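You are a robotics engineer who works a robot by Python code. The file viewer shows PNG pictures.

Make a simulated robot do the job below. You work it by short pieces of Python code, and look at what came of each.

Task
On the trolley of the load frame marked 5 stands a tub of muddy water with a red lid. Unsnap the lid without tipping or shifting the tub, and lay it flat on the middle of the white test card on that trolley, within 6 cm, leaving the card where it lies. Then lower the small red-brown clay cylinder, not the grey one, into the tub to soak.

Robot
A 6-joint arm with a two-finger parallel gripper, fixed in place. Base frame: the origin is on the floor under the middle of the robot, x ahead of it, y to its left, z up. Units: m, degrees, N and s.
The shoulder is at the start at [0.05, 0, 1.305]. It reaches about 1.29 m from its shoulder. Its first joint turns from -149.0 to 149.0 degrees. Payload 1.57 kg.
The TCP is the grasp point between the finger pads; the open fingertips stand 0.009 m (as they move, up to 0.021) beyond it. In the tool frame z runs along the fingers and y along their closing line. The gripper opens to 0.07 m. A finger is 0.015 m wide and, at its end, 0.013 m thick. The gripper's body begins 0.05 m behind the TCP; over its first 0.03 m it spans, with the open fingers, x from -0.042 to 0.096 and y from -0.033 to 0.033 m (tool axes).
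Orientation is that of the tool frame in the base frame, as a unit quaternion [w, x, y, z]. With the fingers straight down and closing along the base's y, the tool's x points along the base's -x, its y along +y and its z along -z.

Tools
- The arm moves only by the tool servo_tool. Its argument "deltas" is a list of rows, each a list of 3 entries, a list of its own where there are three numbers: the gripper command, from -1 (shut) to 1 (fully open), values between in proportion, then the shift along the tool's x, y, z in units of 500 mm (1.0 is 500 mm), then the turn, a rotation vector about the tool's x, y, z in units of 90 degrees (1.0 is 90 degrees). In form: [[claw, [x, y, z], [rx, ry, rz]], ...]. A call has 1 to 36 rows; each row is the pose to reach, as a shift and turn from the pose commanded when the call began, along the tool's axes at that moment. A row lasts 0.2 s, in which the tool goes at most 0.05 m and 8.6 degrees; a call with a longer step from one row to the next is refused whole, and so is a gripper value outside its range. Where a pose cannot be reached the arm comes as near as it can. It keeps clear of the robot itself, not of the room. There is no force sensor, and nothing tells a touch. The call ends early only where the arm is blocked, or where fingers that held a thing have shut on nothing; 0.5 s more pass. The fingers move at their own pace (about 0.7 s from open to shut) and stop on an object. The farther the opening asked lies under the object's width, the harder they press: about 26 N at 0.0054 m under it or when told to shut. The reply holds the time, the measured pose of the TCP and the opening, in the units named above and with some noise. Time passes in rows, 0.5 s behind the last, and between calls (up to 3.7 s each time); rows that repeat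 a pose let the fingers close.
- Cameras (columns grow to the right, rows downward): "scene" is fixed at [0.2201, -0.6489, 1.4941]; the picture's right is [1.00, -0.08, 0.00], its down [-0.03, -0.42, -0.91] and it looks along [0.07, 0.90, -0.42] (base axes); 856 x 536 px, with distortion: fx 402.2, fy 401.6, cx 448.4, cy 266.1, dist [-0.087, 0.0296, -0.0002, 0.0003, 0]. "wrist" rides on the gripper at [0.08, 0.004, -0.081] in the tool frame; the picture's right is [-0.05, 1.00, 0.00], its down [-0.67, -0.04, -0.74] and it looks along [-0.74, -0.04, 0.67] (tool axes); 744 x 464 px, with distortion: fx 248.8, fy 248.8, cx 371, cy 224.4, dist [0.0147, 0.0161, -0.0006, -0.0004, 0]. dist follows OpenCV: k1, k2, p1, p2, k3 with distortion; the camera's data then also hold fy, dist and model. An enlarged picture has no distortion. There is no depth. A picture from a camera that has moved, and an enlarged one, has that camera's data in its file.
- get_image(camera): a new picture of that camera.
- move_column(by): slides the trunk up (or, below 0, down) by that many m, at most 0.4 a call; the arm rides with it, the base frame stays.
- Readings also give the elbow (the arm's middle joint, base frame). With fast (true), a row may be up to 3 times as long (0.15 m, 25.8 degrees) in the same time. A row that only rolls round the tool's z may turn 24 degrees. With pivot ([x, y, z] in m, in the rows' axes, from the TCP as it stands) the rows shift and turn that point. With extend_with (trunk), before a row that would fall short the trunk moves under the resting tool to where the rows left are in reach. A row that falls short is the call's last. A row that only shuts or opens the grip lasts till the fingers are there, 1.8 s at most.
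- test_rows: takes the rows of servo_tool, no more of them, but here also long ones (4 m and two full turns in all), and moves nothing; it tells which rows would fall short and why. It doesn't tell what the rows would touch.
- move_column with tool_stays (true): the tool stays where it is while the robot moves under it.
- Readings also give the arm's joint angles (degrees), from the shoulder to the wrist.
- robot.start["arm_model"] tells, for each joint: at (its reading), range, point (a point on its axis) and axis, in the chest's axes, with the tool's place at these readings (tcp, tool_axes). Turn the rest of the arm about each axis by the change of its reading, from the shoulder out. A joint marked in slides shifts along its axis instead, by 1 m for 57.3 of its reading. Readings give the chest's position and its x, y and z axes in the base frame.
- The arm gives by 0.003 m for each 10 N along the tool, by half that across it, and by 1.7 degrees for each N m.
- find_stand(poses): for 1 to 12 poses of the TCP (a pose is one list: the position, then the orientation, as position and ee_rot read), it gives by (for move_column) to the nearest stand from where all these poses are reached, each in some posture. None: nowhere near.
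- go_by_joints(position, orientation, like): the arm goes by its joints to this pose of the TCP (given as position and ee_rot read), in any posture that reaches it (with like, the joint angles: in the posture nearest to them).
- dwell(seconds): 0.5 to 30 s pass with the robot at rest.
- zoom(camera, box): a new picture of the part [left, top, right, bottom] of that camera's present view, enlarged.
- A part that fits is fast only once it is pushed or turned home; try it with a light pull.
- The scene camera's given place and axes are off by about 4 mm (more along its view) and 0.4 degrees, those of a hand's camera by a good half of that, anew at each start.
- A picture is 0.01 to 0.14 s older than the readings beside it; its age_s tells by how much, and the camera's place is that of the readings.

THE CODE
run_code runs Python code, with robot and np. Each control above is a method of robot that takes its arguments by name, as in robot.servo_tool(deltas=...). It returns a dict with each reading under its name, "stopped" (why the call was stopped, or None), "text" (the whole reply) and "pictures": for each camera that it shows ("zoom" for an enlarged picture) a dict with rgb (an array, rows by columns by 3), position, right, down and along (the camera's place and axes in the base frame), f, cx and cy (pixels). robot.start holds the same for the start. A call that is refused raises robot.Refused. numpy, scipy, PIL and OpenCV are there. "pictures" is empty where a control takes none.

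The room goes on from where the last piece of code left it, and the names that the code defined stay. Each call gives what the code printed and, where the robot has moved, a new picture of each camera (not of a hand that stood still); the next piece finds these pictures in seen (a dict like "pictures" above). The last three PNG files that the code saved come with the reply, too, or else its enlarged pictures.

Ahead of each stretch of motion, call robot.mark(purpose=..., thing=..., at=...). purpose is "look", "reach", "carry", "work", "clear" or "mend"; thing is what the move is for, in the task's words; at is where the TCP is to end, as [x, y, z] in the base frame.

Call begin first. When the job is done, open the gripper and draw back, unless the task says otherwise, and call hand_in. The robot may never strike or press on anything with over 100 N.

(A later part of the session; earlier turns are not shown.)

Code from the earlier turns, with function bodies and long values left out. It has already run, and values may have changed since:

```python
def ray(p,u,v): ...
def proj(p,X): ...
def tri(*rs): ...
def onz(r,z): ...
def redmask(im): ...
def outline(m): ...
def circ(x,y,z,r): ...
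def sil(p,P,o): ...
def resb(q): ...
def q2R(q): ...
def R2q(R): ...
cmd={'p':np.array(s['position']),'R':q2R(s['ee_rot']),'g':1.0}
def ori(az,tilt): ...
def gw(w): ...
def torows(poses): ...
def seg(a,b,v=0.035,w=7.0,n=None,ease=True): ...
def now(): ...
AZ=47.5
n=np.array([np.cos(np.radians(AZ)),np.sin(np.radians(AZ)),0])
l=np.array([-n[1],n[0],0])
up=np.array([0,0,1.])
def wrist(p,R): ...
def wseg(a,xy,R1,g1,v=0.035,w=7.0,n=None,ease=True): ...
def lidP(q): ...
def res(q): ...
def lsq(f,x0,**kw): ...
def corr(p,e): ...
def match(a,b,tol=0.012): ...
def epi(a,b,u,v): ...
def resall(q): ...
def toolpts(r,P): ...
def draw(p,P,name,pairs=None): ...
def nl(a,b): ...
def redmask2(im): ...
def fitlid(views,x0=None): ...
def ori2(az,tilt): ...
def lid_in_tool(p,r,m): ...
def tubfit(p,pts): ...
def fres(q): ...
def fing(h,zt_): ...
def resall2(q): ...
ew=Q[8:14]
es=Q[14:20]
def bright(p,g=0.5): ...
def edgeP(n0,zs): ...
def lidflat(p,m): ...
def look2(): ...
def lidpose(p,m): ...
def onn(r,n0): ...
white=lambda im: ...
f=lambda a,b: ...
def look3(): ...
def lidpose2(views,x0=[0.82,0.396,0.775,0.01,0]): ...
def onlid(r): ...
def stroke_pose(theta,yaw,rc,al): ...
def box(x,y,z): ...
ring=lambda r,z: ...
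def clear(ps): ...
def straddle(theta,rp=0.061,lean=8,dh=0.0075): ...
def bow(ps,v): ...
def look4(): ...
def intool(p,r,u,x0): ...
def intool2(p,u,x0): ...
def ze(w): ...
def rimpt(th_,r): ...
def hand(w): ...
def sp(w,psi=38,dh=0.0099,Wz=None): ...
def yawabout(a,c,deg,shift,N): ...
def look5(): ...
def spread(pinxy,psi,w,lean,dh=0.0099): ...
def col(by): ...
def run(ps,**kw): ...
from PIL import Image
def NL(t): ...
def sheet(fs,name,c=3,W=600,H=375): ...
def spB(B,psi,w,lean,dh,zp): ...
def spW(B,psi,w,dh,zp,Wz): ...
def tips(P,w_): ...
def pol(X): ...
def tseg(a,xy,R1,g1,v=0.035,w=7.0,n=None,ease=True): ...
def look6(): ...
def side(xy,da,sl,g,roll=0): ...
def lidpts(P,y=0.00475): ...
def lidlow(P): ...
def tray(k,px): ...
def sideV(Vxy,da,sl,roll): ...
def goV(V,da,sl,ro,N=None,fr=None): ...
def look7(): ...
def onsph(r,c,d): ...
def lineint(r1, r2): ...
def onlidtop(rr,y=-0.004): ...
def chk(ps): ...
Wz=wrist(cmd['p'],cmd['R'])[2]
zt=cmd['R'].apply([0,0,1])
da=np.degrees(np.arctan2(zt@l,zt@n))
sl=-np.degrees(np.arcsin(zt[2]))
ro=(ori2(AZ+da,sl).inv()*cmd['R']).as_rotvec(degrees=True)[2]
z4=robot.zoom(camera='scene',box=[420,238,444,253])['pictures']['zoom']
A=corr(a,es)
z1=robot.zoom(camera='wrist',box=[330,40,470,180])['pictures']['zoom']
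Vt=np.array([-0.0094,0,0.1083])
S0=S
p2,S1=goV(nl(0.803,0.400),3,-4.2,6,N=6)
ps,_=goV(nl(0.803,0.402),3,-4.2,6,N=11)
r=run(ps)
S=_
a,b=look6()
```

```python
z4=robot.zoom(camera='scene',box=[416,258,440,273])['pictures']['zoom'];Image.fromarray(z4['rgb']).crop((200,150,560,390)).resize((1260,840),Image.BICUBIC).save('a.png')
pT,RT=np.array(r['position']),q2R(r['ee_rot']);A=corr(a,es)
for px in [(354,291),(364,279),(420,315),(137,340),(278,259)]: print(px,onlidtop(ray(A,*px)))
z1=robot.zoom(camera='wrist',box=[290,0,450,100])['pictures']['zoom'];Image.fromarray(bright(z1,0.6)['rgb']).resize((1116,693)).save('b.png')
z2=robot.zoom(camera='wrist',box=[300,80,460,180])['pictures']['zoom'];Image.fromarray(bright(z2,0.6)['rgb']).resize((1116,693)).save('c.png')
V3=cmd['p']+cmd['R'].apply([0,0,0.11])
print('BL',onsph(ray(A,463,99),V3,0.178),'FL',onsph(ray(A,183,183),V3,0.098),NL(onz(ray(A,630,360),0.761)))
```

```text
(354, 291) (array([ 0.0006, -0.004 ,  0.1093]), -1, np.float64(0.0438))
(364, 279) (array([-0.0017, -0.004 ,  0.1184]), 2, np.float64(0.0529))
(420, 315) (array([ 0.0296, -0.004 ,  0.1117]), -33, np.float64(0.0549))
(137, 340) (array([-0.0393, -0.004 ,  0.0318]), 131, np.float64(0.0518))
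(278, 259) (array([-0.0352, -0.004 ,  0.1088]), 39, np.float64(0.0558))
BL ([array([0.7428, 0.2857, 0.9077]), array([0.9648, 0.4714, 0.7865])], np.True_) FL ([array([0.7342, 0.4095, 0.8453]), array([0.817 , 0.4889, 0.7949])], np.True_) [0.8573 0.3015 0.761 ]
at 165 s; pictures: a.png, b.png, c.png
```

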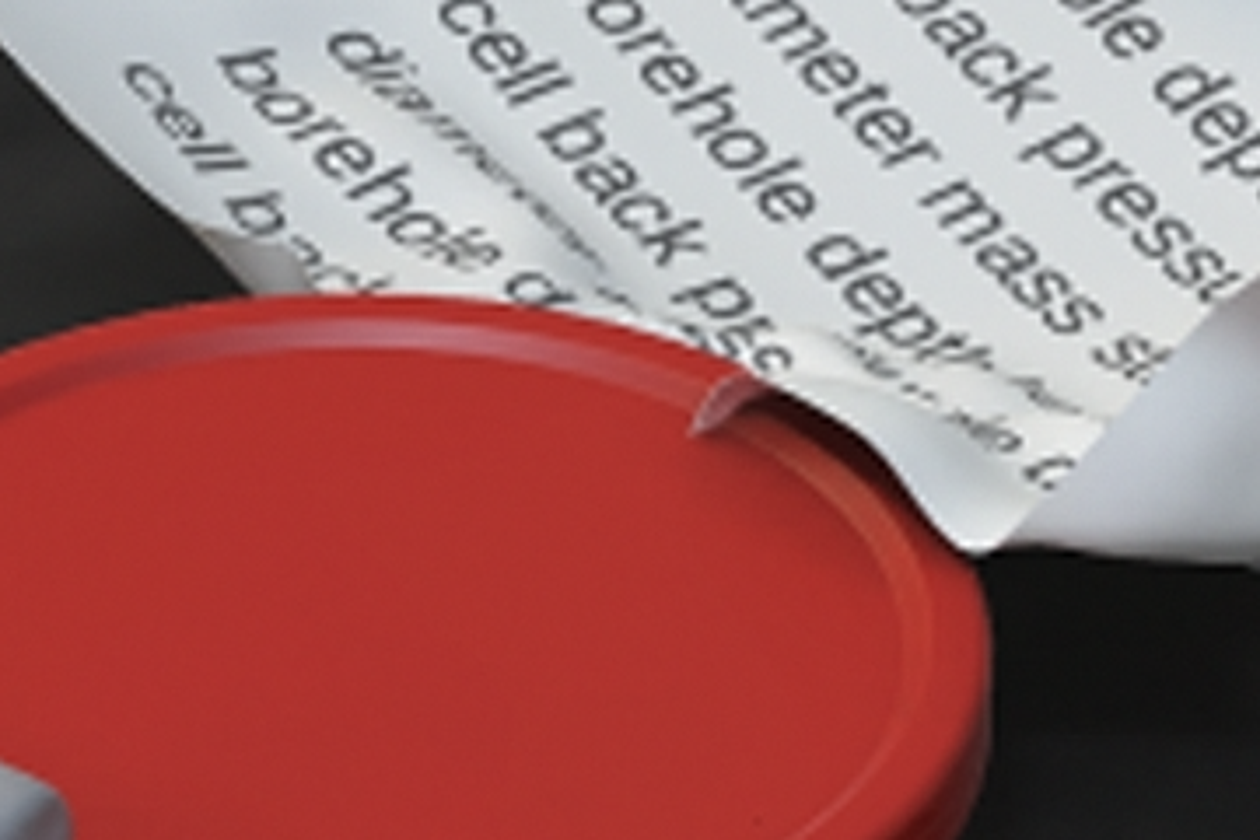

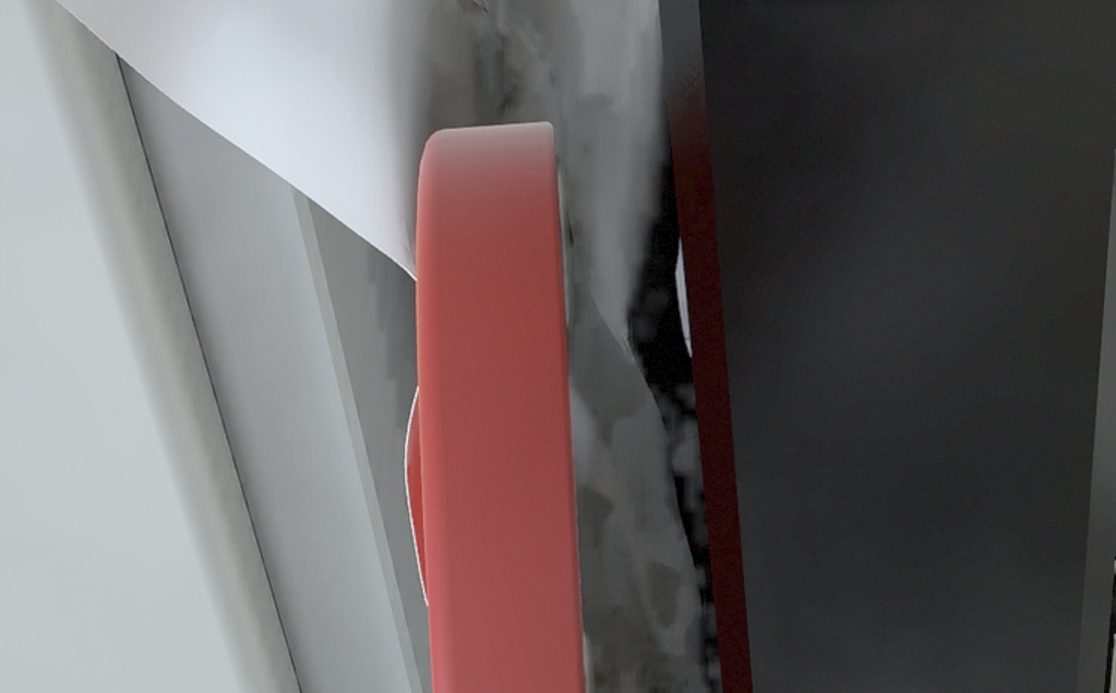

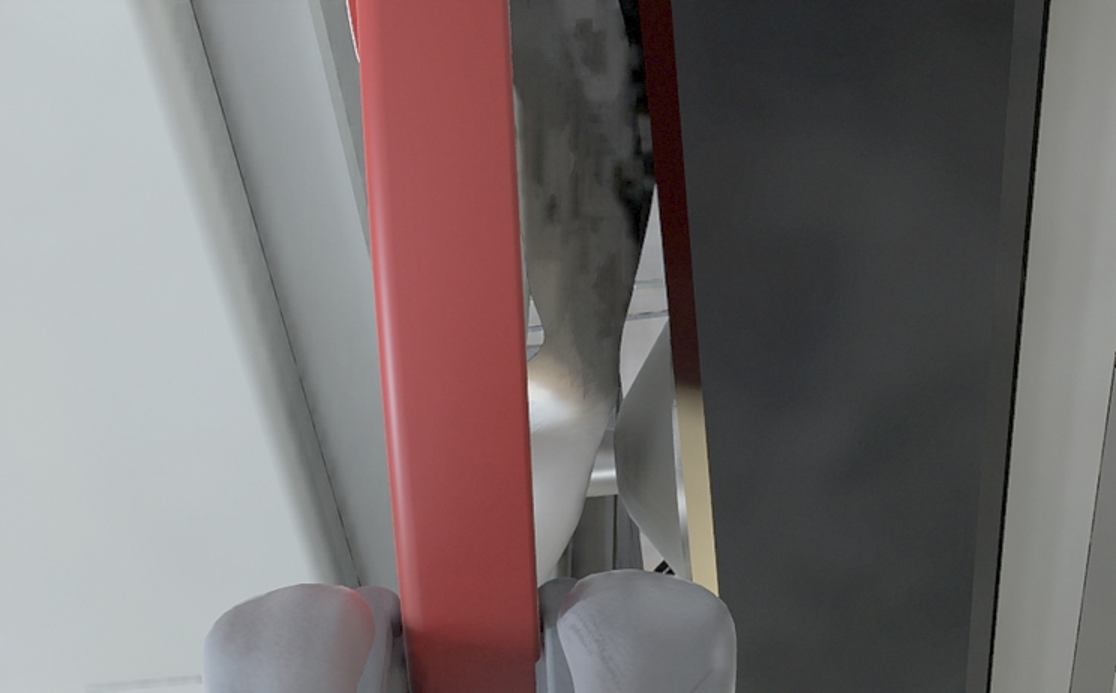

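```python
Vt=np.array([0,0,0.110]);S['V']=cmd['p']+cmd['R'].apply(Vt)
robot.mark(purpose='mend',thing='red lid',at=(cmd['p']+up*0.03).tolist())
r=col(0.085);Wz+=0.085;c0=look7()
ps,S1=goV(nl(0.803,0.410),3,12.6,4,N=6);chk(ps);print([lidlow(P) for P in ps]);assert min(lidlow(P) for P in ps)>0.766
r=run(ps);S=S1;a,b=look6()
```

```text
clock: 166.4
position: [0.1848, 0.774, 0.8539]
ee_rot: [0.701, -0.628, 0.264, -0.211]
width: 0.0094
joint angles: [-88.5, 0.0, 4.3, 4.3, -96.5, -38.3, 11.2]
elbow: [0.0644, 0.5338, 0.8431]
trunk travel left (down, up): [-0.337, 0.633]
chest position: [-0.0005, -0.0, 0.8421]
chest axes: [[1.0, 0.0, 0.0002], [0.0, 1.0, -0.0001], [-0.0002, 0.0001, 1.0]]
stopped None err mm [ 0.1 -0.4 -3. ]
6 every row is in reach
[np.float64(0.8442), np.float64(0.8304), np.float64(0.8142), np.float64(0.7971), np.float64(0.7821), np.float64(0.7718)]
clock: 168.1
position: [0.1713, 0.7854, 0.8016]
ee_rot: [-0.595, 0.726, -0.289, 0.189]
width: 0.0094
joint angles: [-89.4, 0.0, 4.7, 4.7, -70.2, -40.5, -11.2]
elbow: [0.0563, 0.5448, 0.8417]
joints allow a turn about the tool's z of: [180.0, -160.0]
trunk travel left (down, up): [-0.337, 0.633]
chest position: [-0.0004, -0.0001, 0.8421]
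chest axes: [[1.0, 0.0, 0.0002], [0.0, 1.0, -0.0001], [-0.0002, 0.0001, 1.0]]
stopped None err mm [-0.6 -0.8 -1. ] deg [-0.17 -0.16  0.05]
at 168 s; pictures: scene, wrist, 504_zoom.png, 507_zoom.png, 508_zoom.png
```

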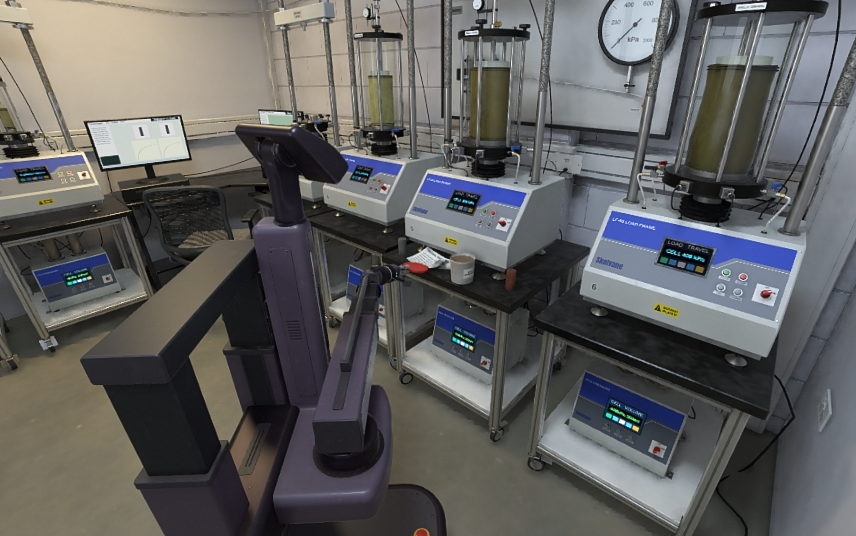

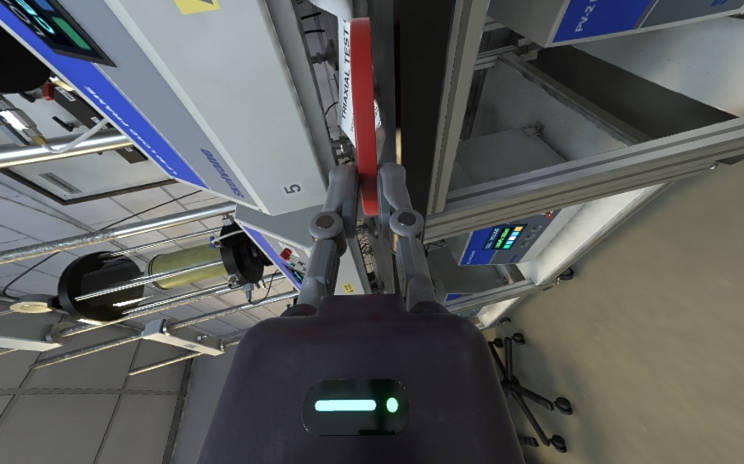

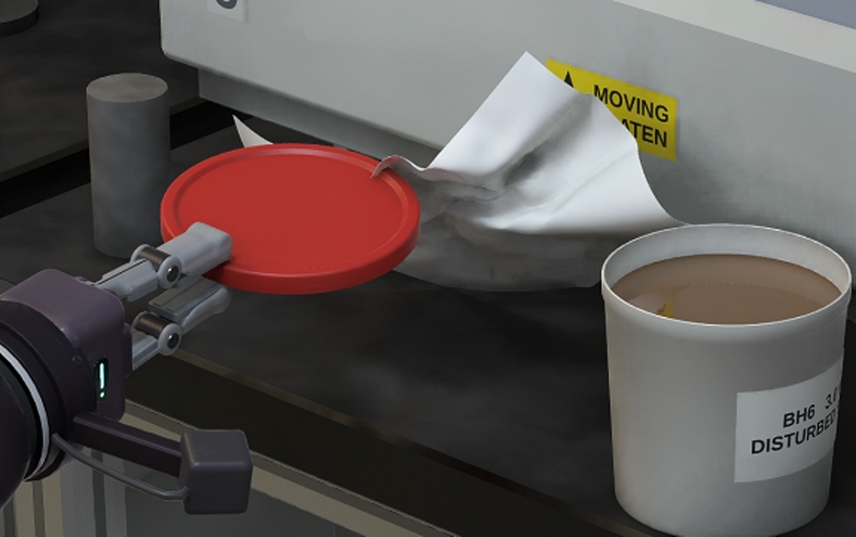

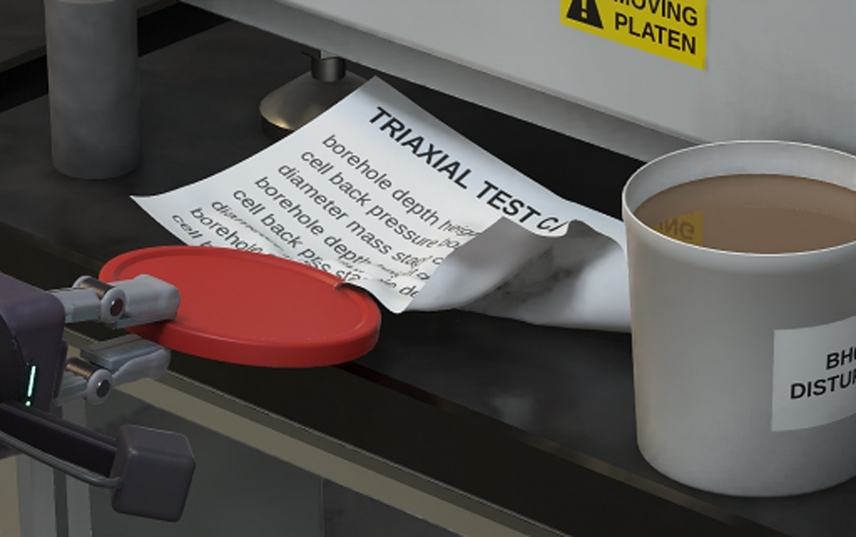

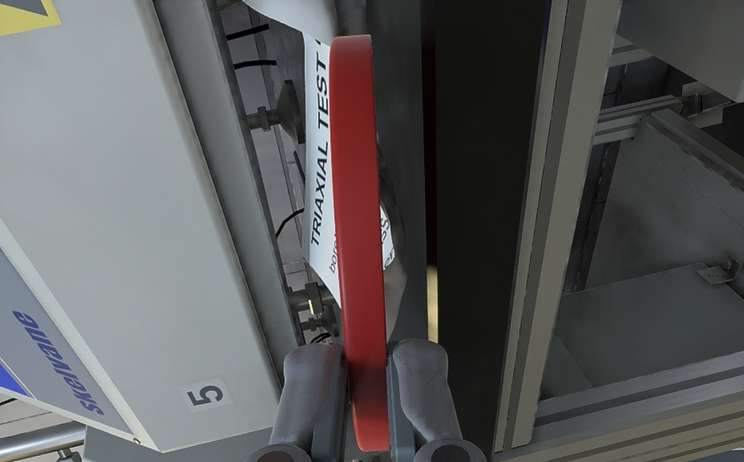

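```python
robot.mark(purpose='mend',thing='red lid',at=(cmd['p']+up*0.03).tolist())
r=col(0.085);Wz+=0.085;c0=look7()
ps,S1=goV(nl(0.803,0.410),3,30.3,4,N=6);chk(ps);print([lidlow(P) for P in ps]);assert min(lidlow(P) for P in ps)>0.766
r=run(ps);S=S1;a,b=look6();z4=robot.zoom(camera='scene',box=[412,258,436,273])['pictures']['zoom']
```

```text
clock: 169.7
position: [0.1718, 0.785, 0.8868]
ee_rot: [-0.596, 0.725, -0.29, 0.189]
width: 0.0094
joint angles: [-89.4, 0.0, 4.7, 4.7, -70.2, -40.5, -11.1]
elbow: [0.057, 0.5453, 0.9238]
trunk travel left (down, up): [-0.422, 0.548]
chest position: [0.0009, 0.0009, 0.927]
chest axes: [[1.0, 0.0, 0.0002], [0.0, 1.0, 0.0], [-0.0002, 0.0, 1.0]]
stopped None err mm [-0.1 -1.2 -0.8]
6 every row is in reach
[np.float64(0.846), np.float64(0.8303), np.float64(0.8125), np.float64(0.7951), np.float64(0.7805), np.float64(0.7708)]
clock: 171.4
position: [0.1785, 0.795, 0.8325]
ee_rot: [-0.473, 0.806, -0.321, 0.15]
width: 0.0094
joint angles: [-87.7, 0.0, 5.5, 5.5, -45.8, -46.6, -29.6]
elbow: [0.0727, 0.5713, 0.9277]
joints allow a turn about the tool's z of: [200.0, -140.0]
trunk travel left (down, up): [-0.422, 0.548]
chest position: [0.0009, 0.001, 0.9271]
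chest axes: [[1.0, 0.0, 0.0002], [0.0, 1.0, -0.0001], [-0.0002, 0.0001, 1.0]]
stopped None err mm [-1.3 -0.7 -1.8] deg [-0.18 -0.15  0.02]
at 172 s; pictures: scene, wrist, 514_zoom.png, 515_zoom.png, 516_zoom.png
```

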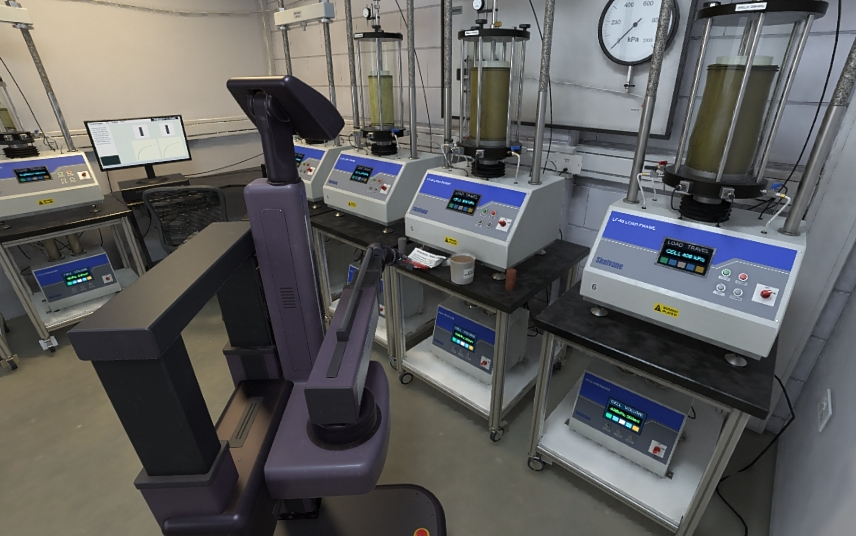

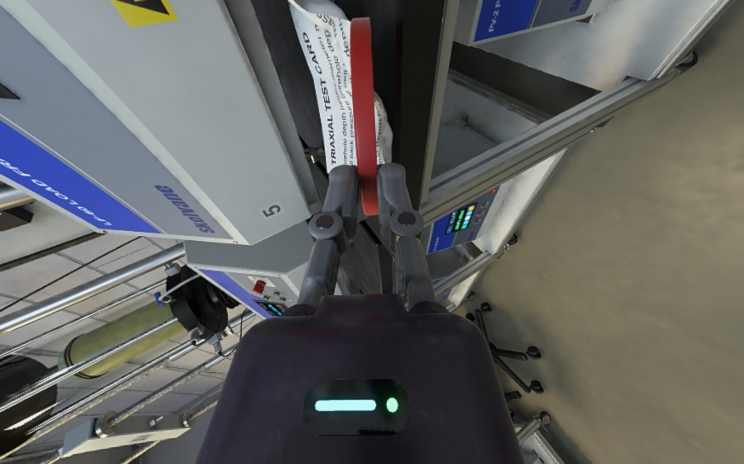

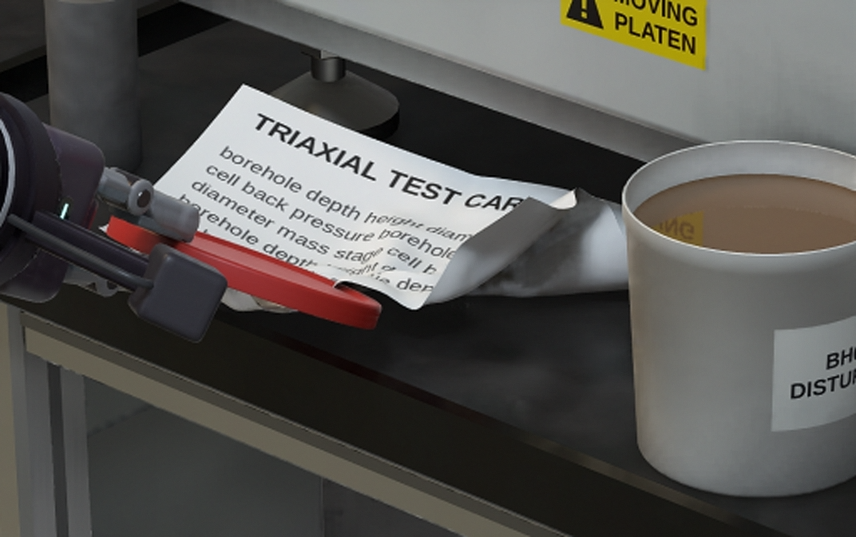

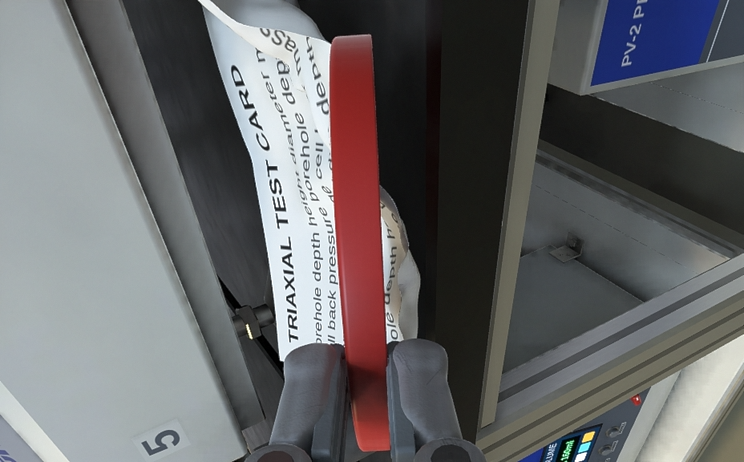

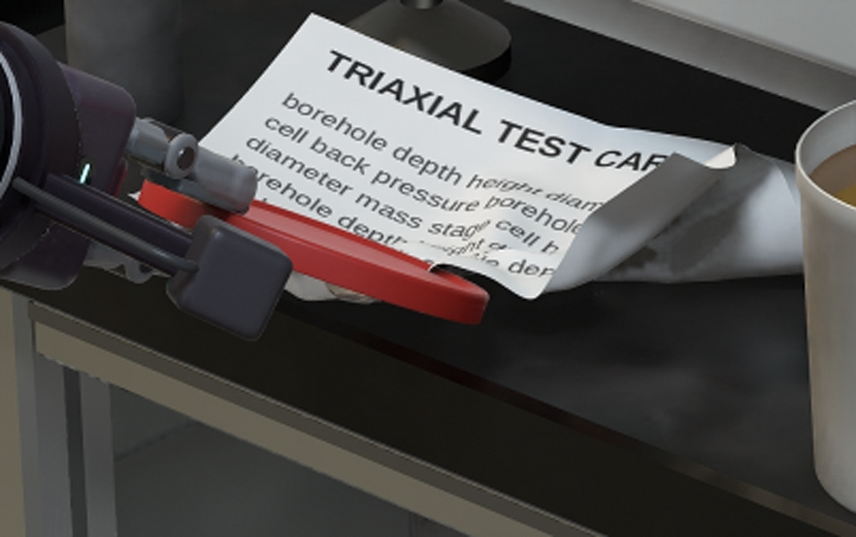

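```python
Image.fromarray(z4['rgb']).crop((260,180,620,380)).resize((1440,800),Image.BICUBIC).save('a.png')
z2=robot.zoom(camera='wrist',box=[330,60,430,150])['pictures']['zoom'];Image.fromarray(bright(z2,0.8)['rgb']).resize((1116,693)).save('b.png');Image.fromarray(c0['rgb']).save('c.png')
print(proj(corr(z2,ew),cmd['p']+cmd['R'].apply([[0,0.0048,0.11],[0,0.0048,0.1175]]))*1.5)
```

```text
[[498.25845729 279.65503475]
 [497.60953088 248.50197565]]
at 172 s; pictures: a.png, b.png, c.png
```

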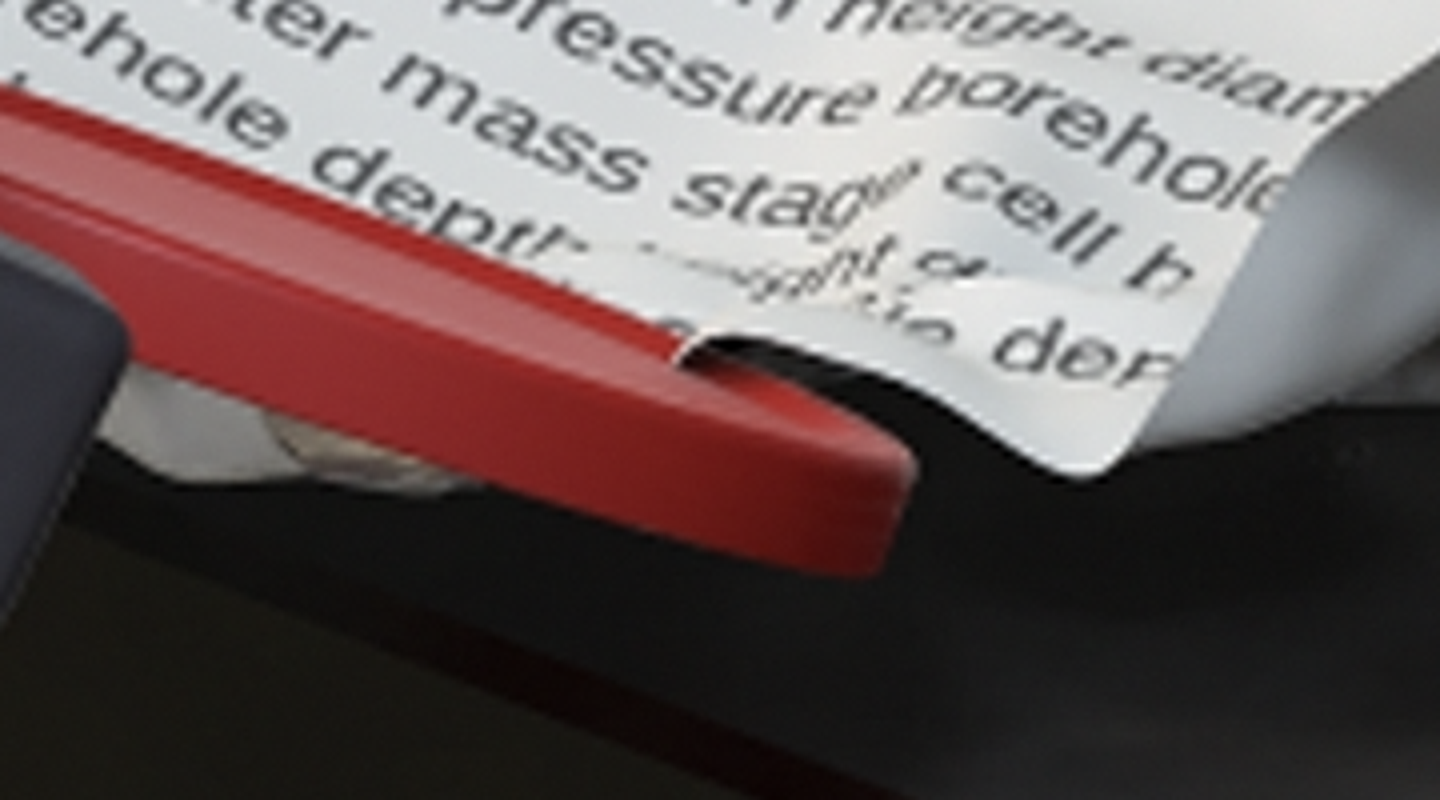

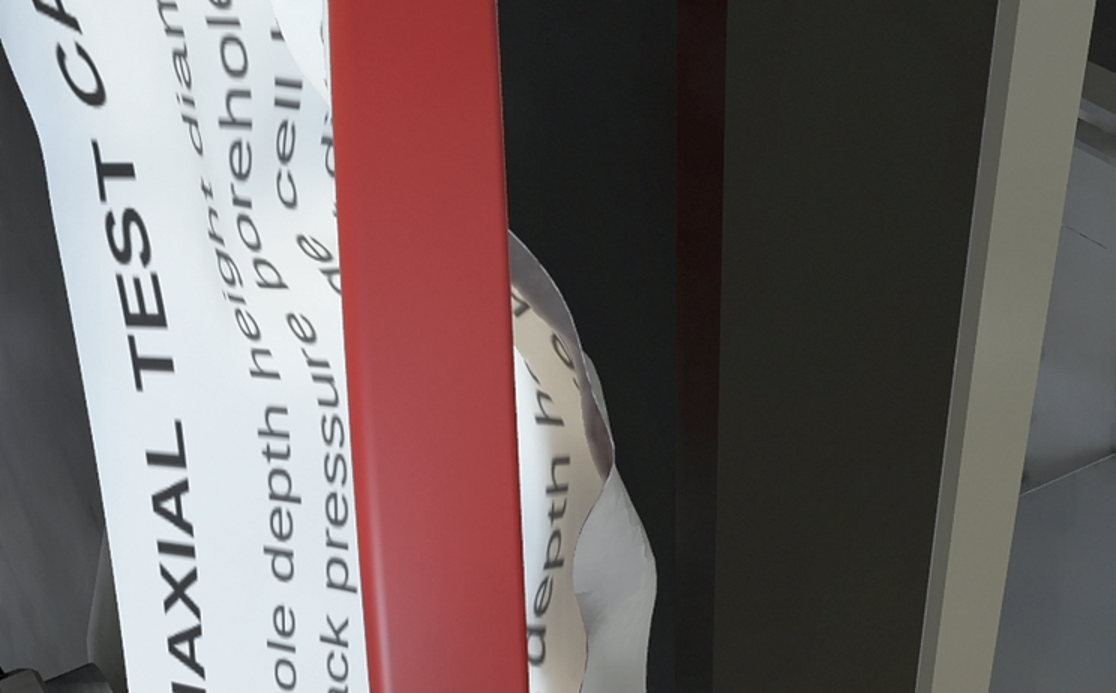

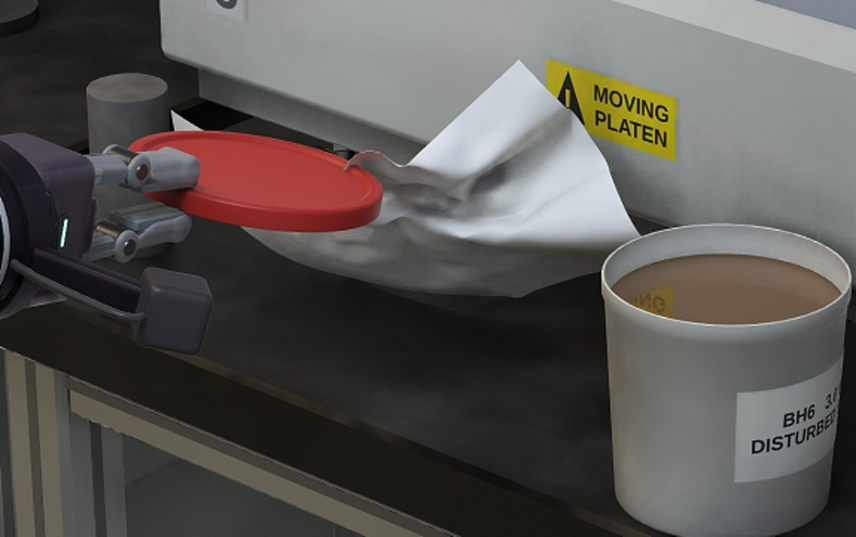

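```python
ps=[sideV(nl(vn,0.410),3,sl_,4) for vn,sl_ in ((0.803,31.2),(0.801,31.8),(0.793,31.8),(0.783,31.8),(0.776,32.0),(0.775,34),(0.774,36.3),(0.768,37.5),(0.760,37.5))]
chk(ps)
for P in ps:
    X=np.r_[lidpts(P),lidpts(P,-0.00475)];m=X[:,2]<0.762;print((X@n).max().round(4),X[:,2].min().round(4),(X[m]@n).max().round(4) if m.any() else None)
robot.mark(purpose='mend',thing='red lid',at=ps[-1][0].tolist())
r=run(ps);S=dict(V=nl(0.760,0.41),da=3,sl=37.5,ro=4);a,b=look6()
```

```text
9 every row is in reach
0.8118 0.7667 None
0.8098 0.7641 None
0.8018 0.7641 None
0.7918 0.7641 None
0.7848 0.7632 None
0.7838 0.7544 0.7785
0.7828 0.7445 0.7828
0.7768 0.7395 0.7768
0.7688 0.7395 0.7688
clock: 173.7
position: [0.154, 0.7706, 0.8133]
ee_rot: [-0.42, 0.834, -0.332, 0.135]
width: 0.0094
joint angles: [-89.1, 0.0, 5.0, 5.0, -39.1, -51.7, -33.4]
elbow: [0.0594, 0.5539, 0.9288]
joints allow a turn about the tool's z of: [200.0, -140.0]
trunk travel left (down, up): [-0.422, 0.548]
chest position: [0.0009, 0.001, 0.9271]
chest axes: [[1.0, 0.0, 0.0002], [0.0, 1.0, -0.0001], [-0.0002, 0.0001, 1.0]]
stopped None err mm [-1.7  0.6 -1.6] deg [-0.15  0.03 -0.1 ]
at 174 s; pictures: scene, wrist, 521_zoom.png, 522_zoom.png
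```

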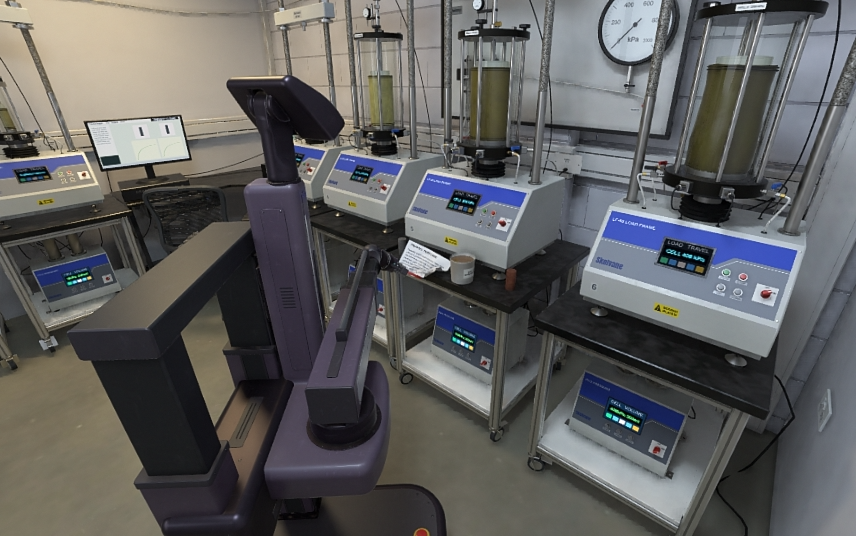

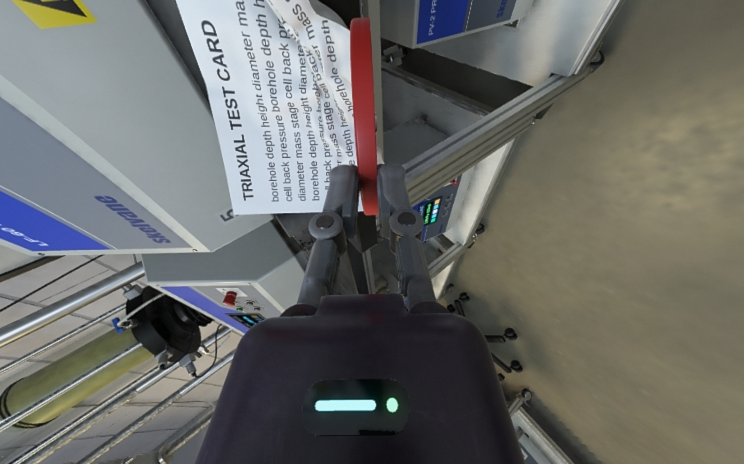

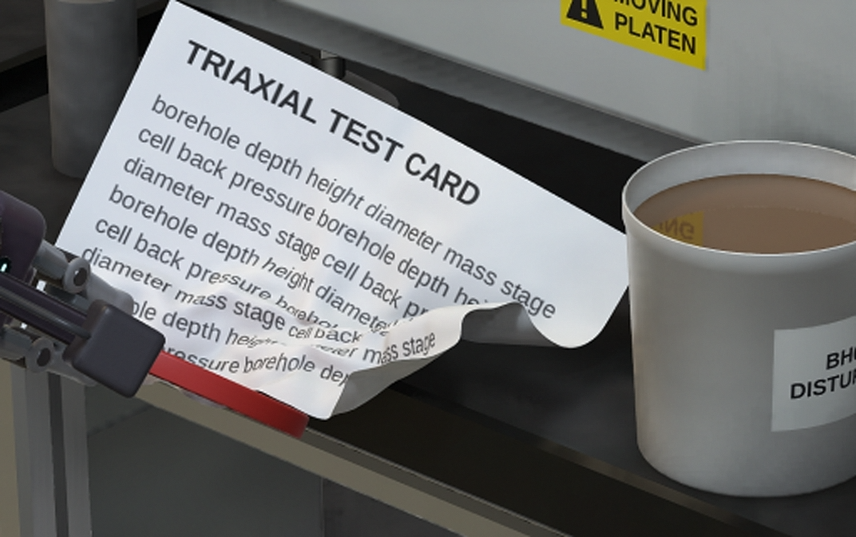

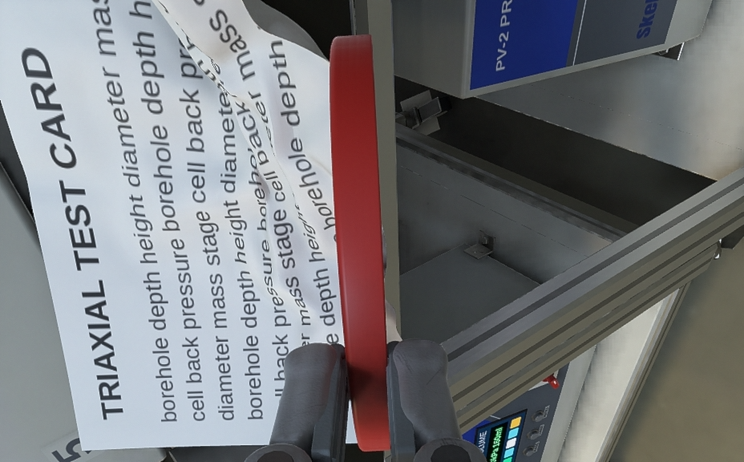

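```python
ps,S1=goV(nl(0.769,0.410),3,36.0,34,N=6);chk(ps)
for P in ps:
    X=np.r_[lidpts(P),lidpts(P,-0.00475)];m=X[:,2]<0.762;print((X@n).max().round(4),X[:,2].min().round(4),(X[m]@n).max().round(4) if m.any() else None);assert (X[m]@n).max()<0.785
robot.mark(purpose='mend',thing='red lid',at=ps[-1][0].tolist())
r=run(ps);S=S1;a,b=look6()
```

```text
6 every row is in reach
0.7699 0.74 0.7699
0.7717 0.7403 0.7717
0.7739 0.7402 0.7739
0.7763 0.7397 0.7763
0.7785 0.7391 0.7785
0.78 0.7386 0.78
clock: 175.8
position: [0.1592, 0.7743, 0.8171]
ee_rot: [-0.452, 0.715, -0.533, 0.019]
width: 0.0094
joint angles: [-88.8, 0.0, 5.1, 5.1, -40.1, -50.5, -2.9]
elbow: [0.0604, 0.5586, 0.9264]
joints allow a turn about the tool's z of: [170.0, -170.0]
trunk travel left (down, up): [-0.422, 0.548]
chest position: [0.0009, 0.001, 0.9271]
chest axes: [[1.0, 0.0, 0.0002], [0.0, 1.0, -0.0001], [-0.0002, 0.0001, 1.0]]
stopped None err mm [-1.4 -1.  -1.7] deg [-0.35 -0.15  0.07]
at 176 s; pictures: scene, wrist, 526_zoom.png, 527_zoom.png
```

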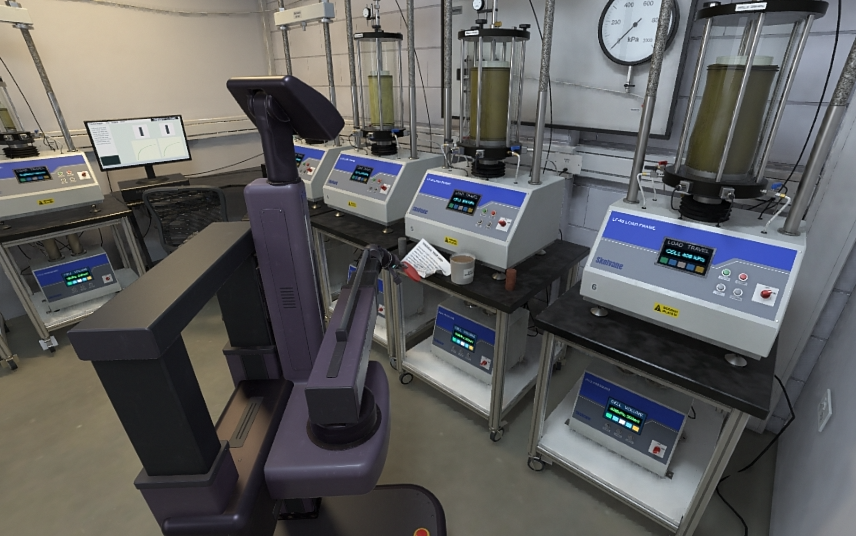

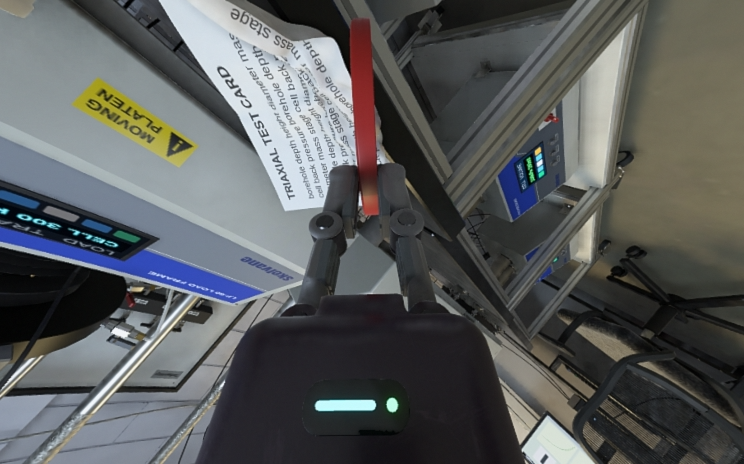

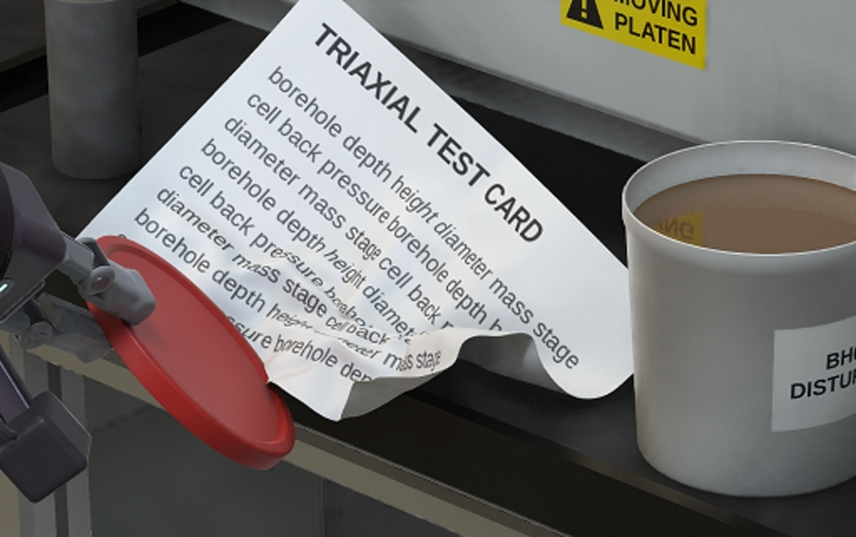

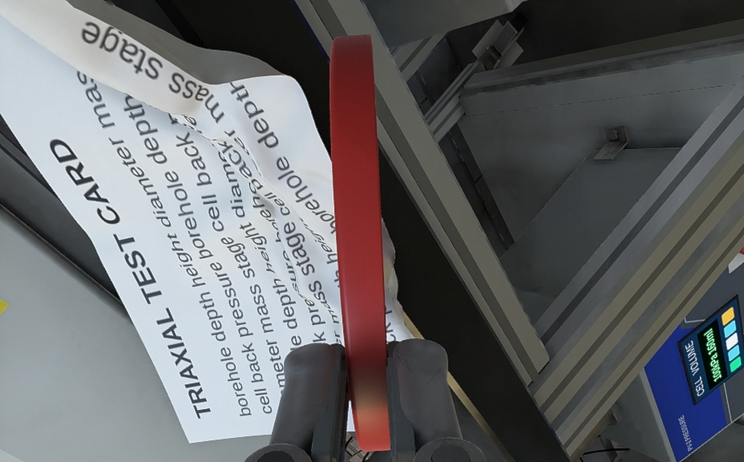

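```python
z4=robot.zoom(camera='scene',box=[406,264,430,279])['pictures']['zoom'];Image.fromarray(z4['rgb']).crop((240,180,640,450)).resize((1400,945),Image.BICUBIC).save('a.png')
z2=robot.zoom(camera='wrist',box=[320,60,420,170])['pictures']['zoom'];Image.fromarray(bright(z2,0.8)['rgb']).resize((1488,924)).save('b.png')
pT,RT=np.array(r['position']),q2R(r['ee_rot']);A=corr(a,es);B=corr(b,ew)
print(onlidtop(ray(A,268,382)))
for nm,pa,pb in [('s3',(342,421),(292,77)),('b',(277,343),(333,226)),('T',(322,26),(193,418)),('D',(538,236),(60,143)),('b1',(274,67),(240,422))]:
    X,e=tri(ray(A,*pa),ray(B,*pb));print(nm,NL(X),np.round(e,4),np.round(RT.inv().apply(X-pT),4))
c=look7();Image.fromarray(c['rgb']).save('c.png')
```

```text
(array([ 0.0002, -0.004 ,  0.118 ]), 0, np.float64(0.0525))
s3 [0.7734 0.3706 0.7468] [0. 0.] [ 0.0347 -0.0213  0.1164]
b [0.7867 0.4143 0.7606] [0.0002 0.0002] [-0.0122 -0.0141  0.121 ]
T [0.8563 0.4498 0.8573] [0.0006 0.0006] [-0.1059 -0.0958  0.1216]
D [0.8506 0.3399 0.8027] [0.0004 0.0004] [ 0.0133 -0.1152  0.144 ]
b1 [0.8411 0.4625 0.8426] [0.0006 0.0006] [-0.1057 -0.0714  0.1187]
at 176 s; pictures: a.png, b.png, c.png
```

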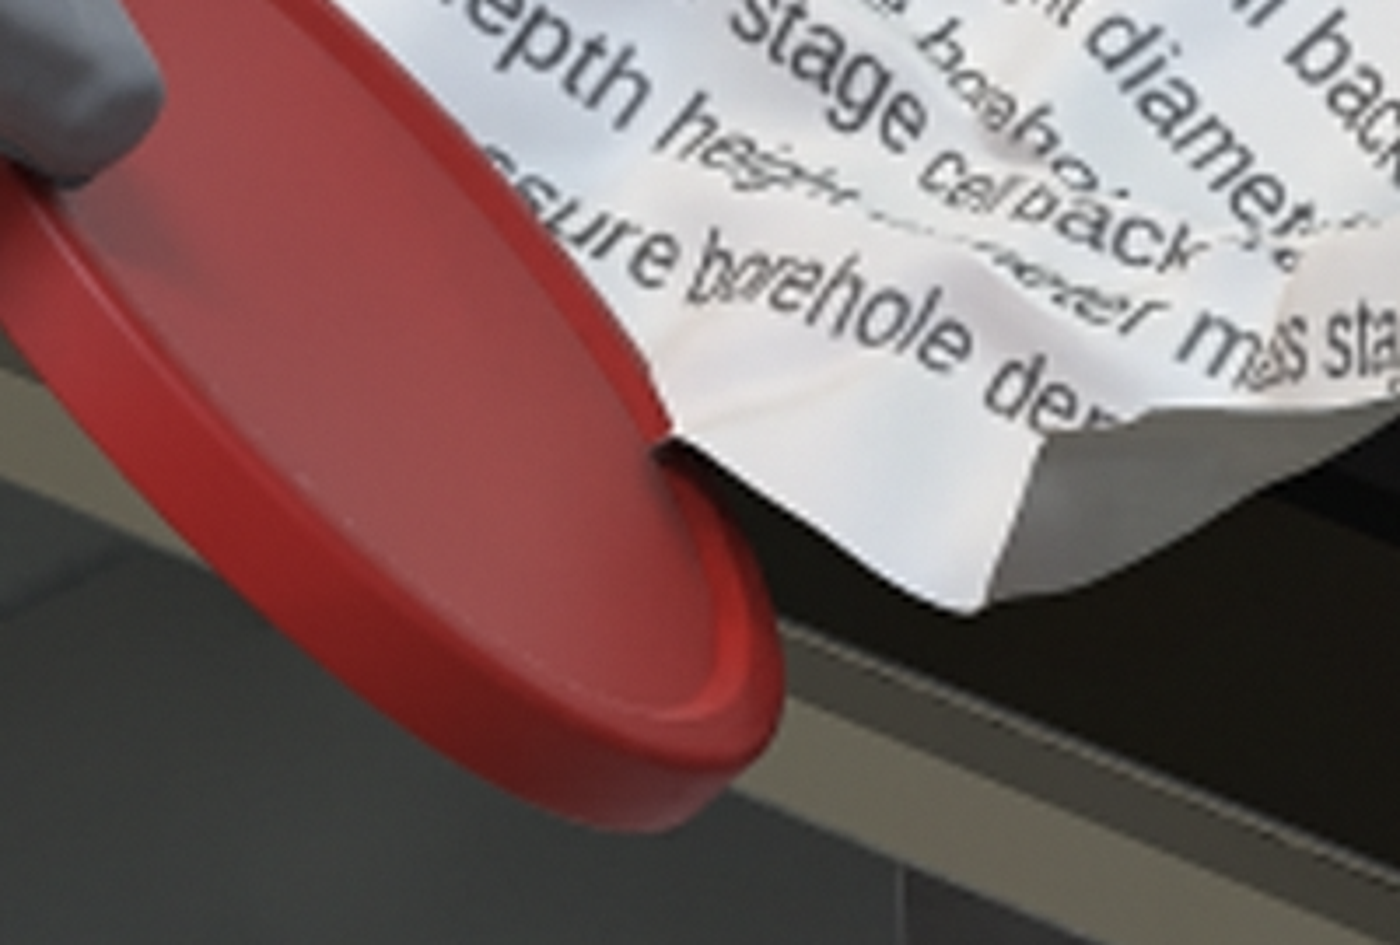

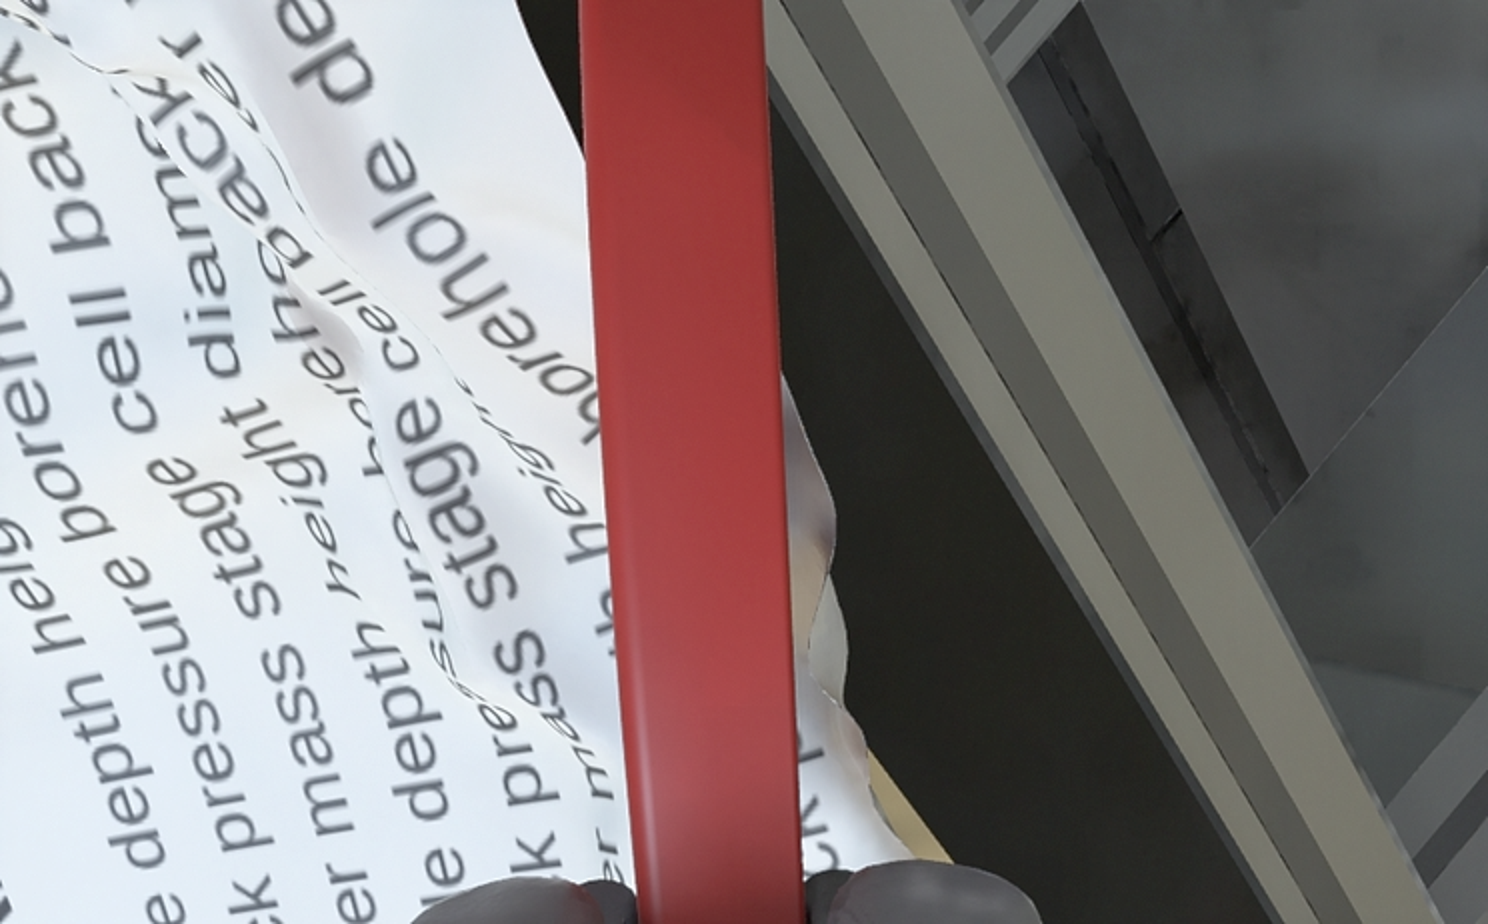

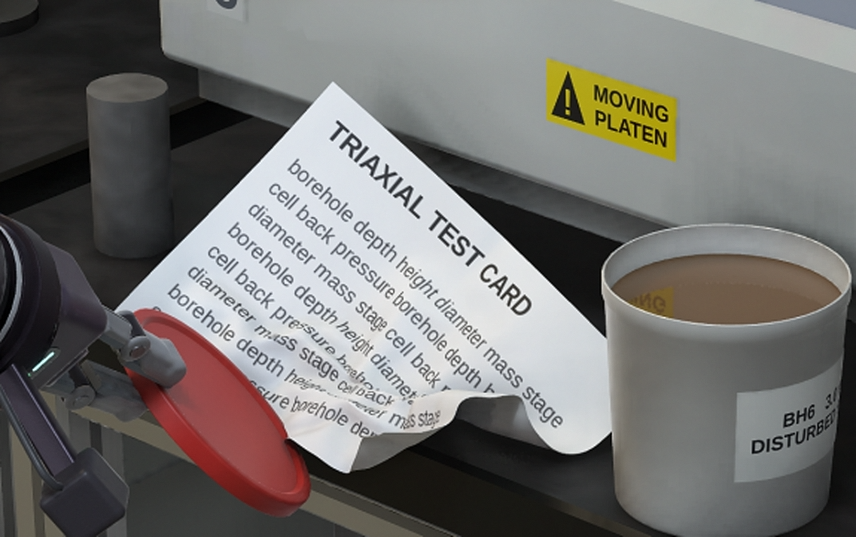

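```python
ps,S1=goV(nl(0.769,0.410),3,36.0,-24,N=11);chk(ps)
for P in ps:
    X=np.r_[lidpts(P),lidpts(P,-0.00475)];m=X[:,2]<0.762;assert (X[m]@n).max()<0.785
clear(ps)
robot.mark(purpose='mend',thing='red lid',at=ps[-1][0].tolist())
r=run(ps);S=S1;a,b=look6();c=look7()
```

```text
11 every row is in reach
gap to frame 0.1889 gap to tub 0.1552 lowest 0.7952
clock: 178.4
position: [0.1594, 0.7746, 0.8171]
ee_rot: [-0.385, 0.884, -0.118, 0.239]
width: 0.0094
joint angles: [-88.8, 0.0, 5.1, 5.1, -40.3, -50.7, -61.0]
elbow: [0.0613, 0.5588, 0.9275]
joints allow a turn about the tool's z of: [230.0, -110.0]
trunk travel left (down, up): [-0.422, 0.548]
chest position: [0.0009, 0.001, 0.9271]
chest axes: [[1.0, 0.0, 0.0002], [0.0, 1.0, -0.0001], [-0.0002, 0.0001, 1.0]]
stopped None err mm [-1.2 -0.7 -1.7] deg [-0.1  -0.1  -0.27]
at 178 s; pictures: scene, wrist, 534_zoom.png, 535_zoom.png, 536_zoom.png
```

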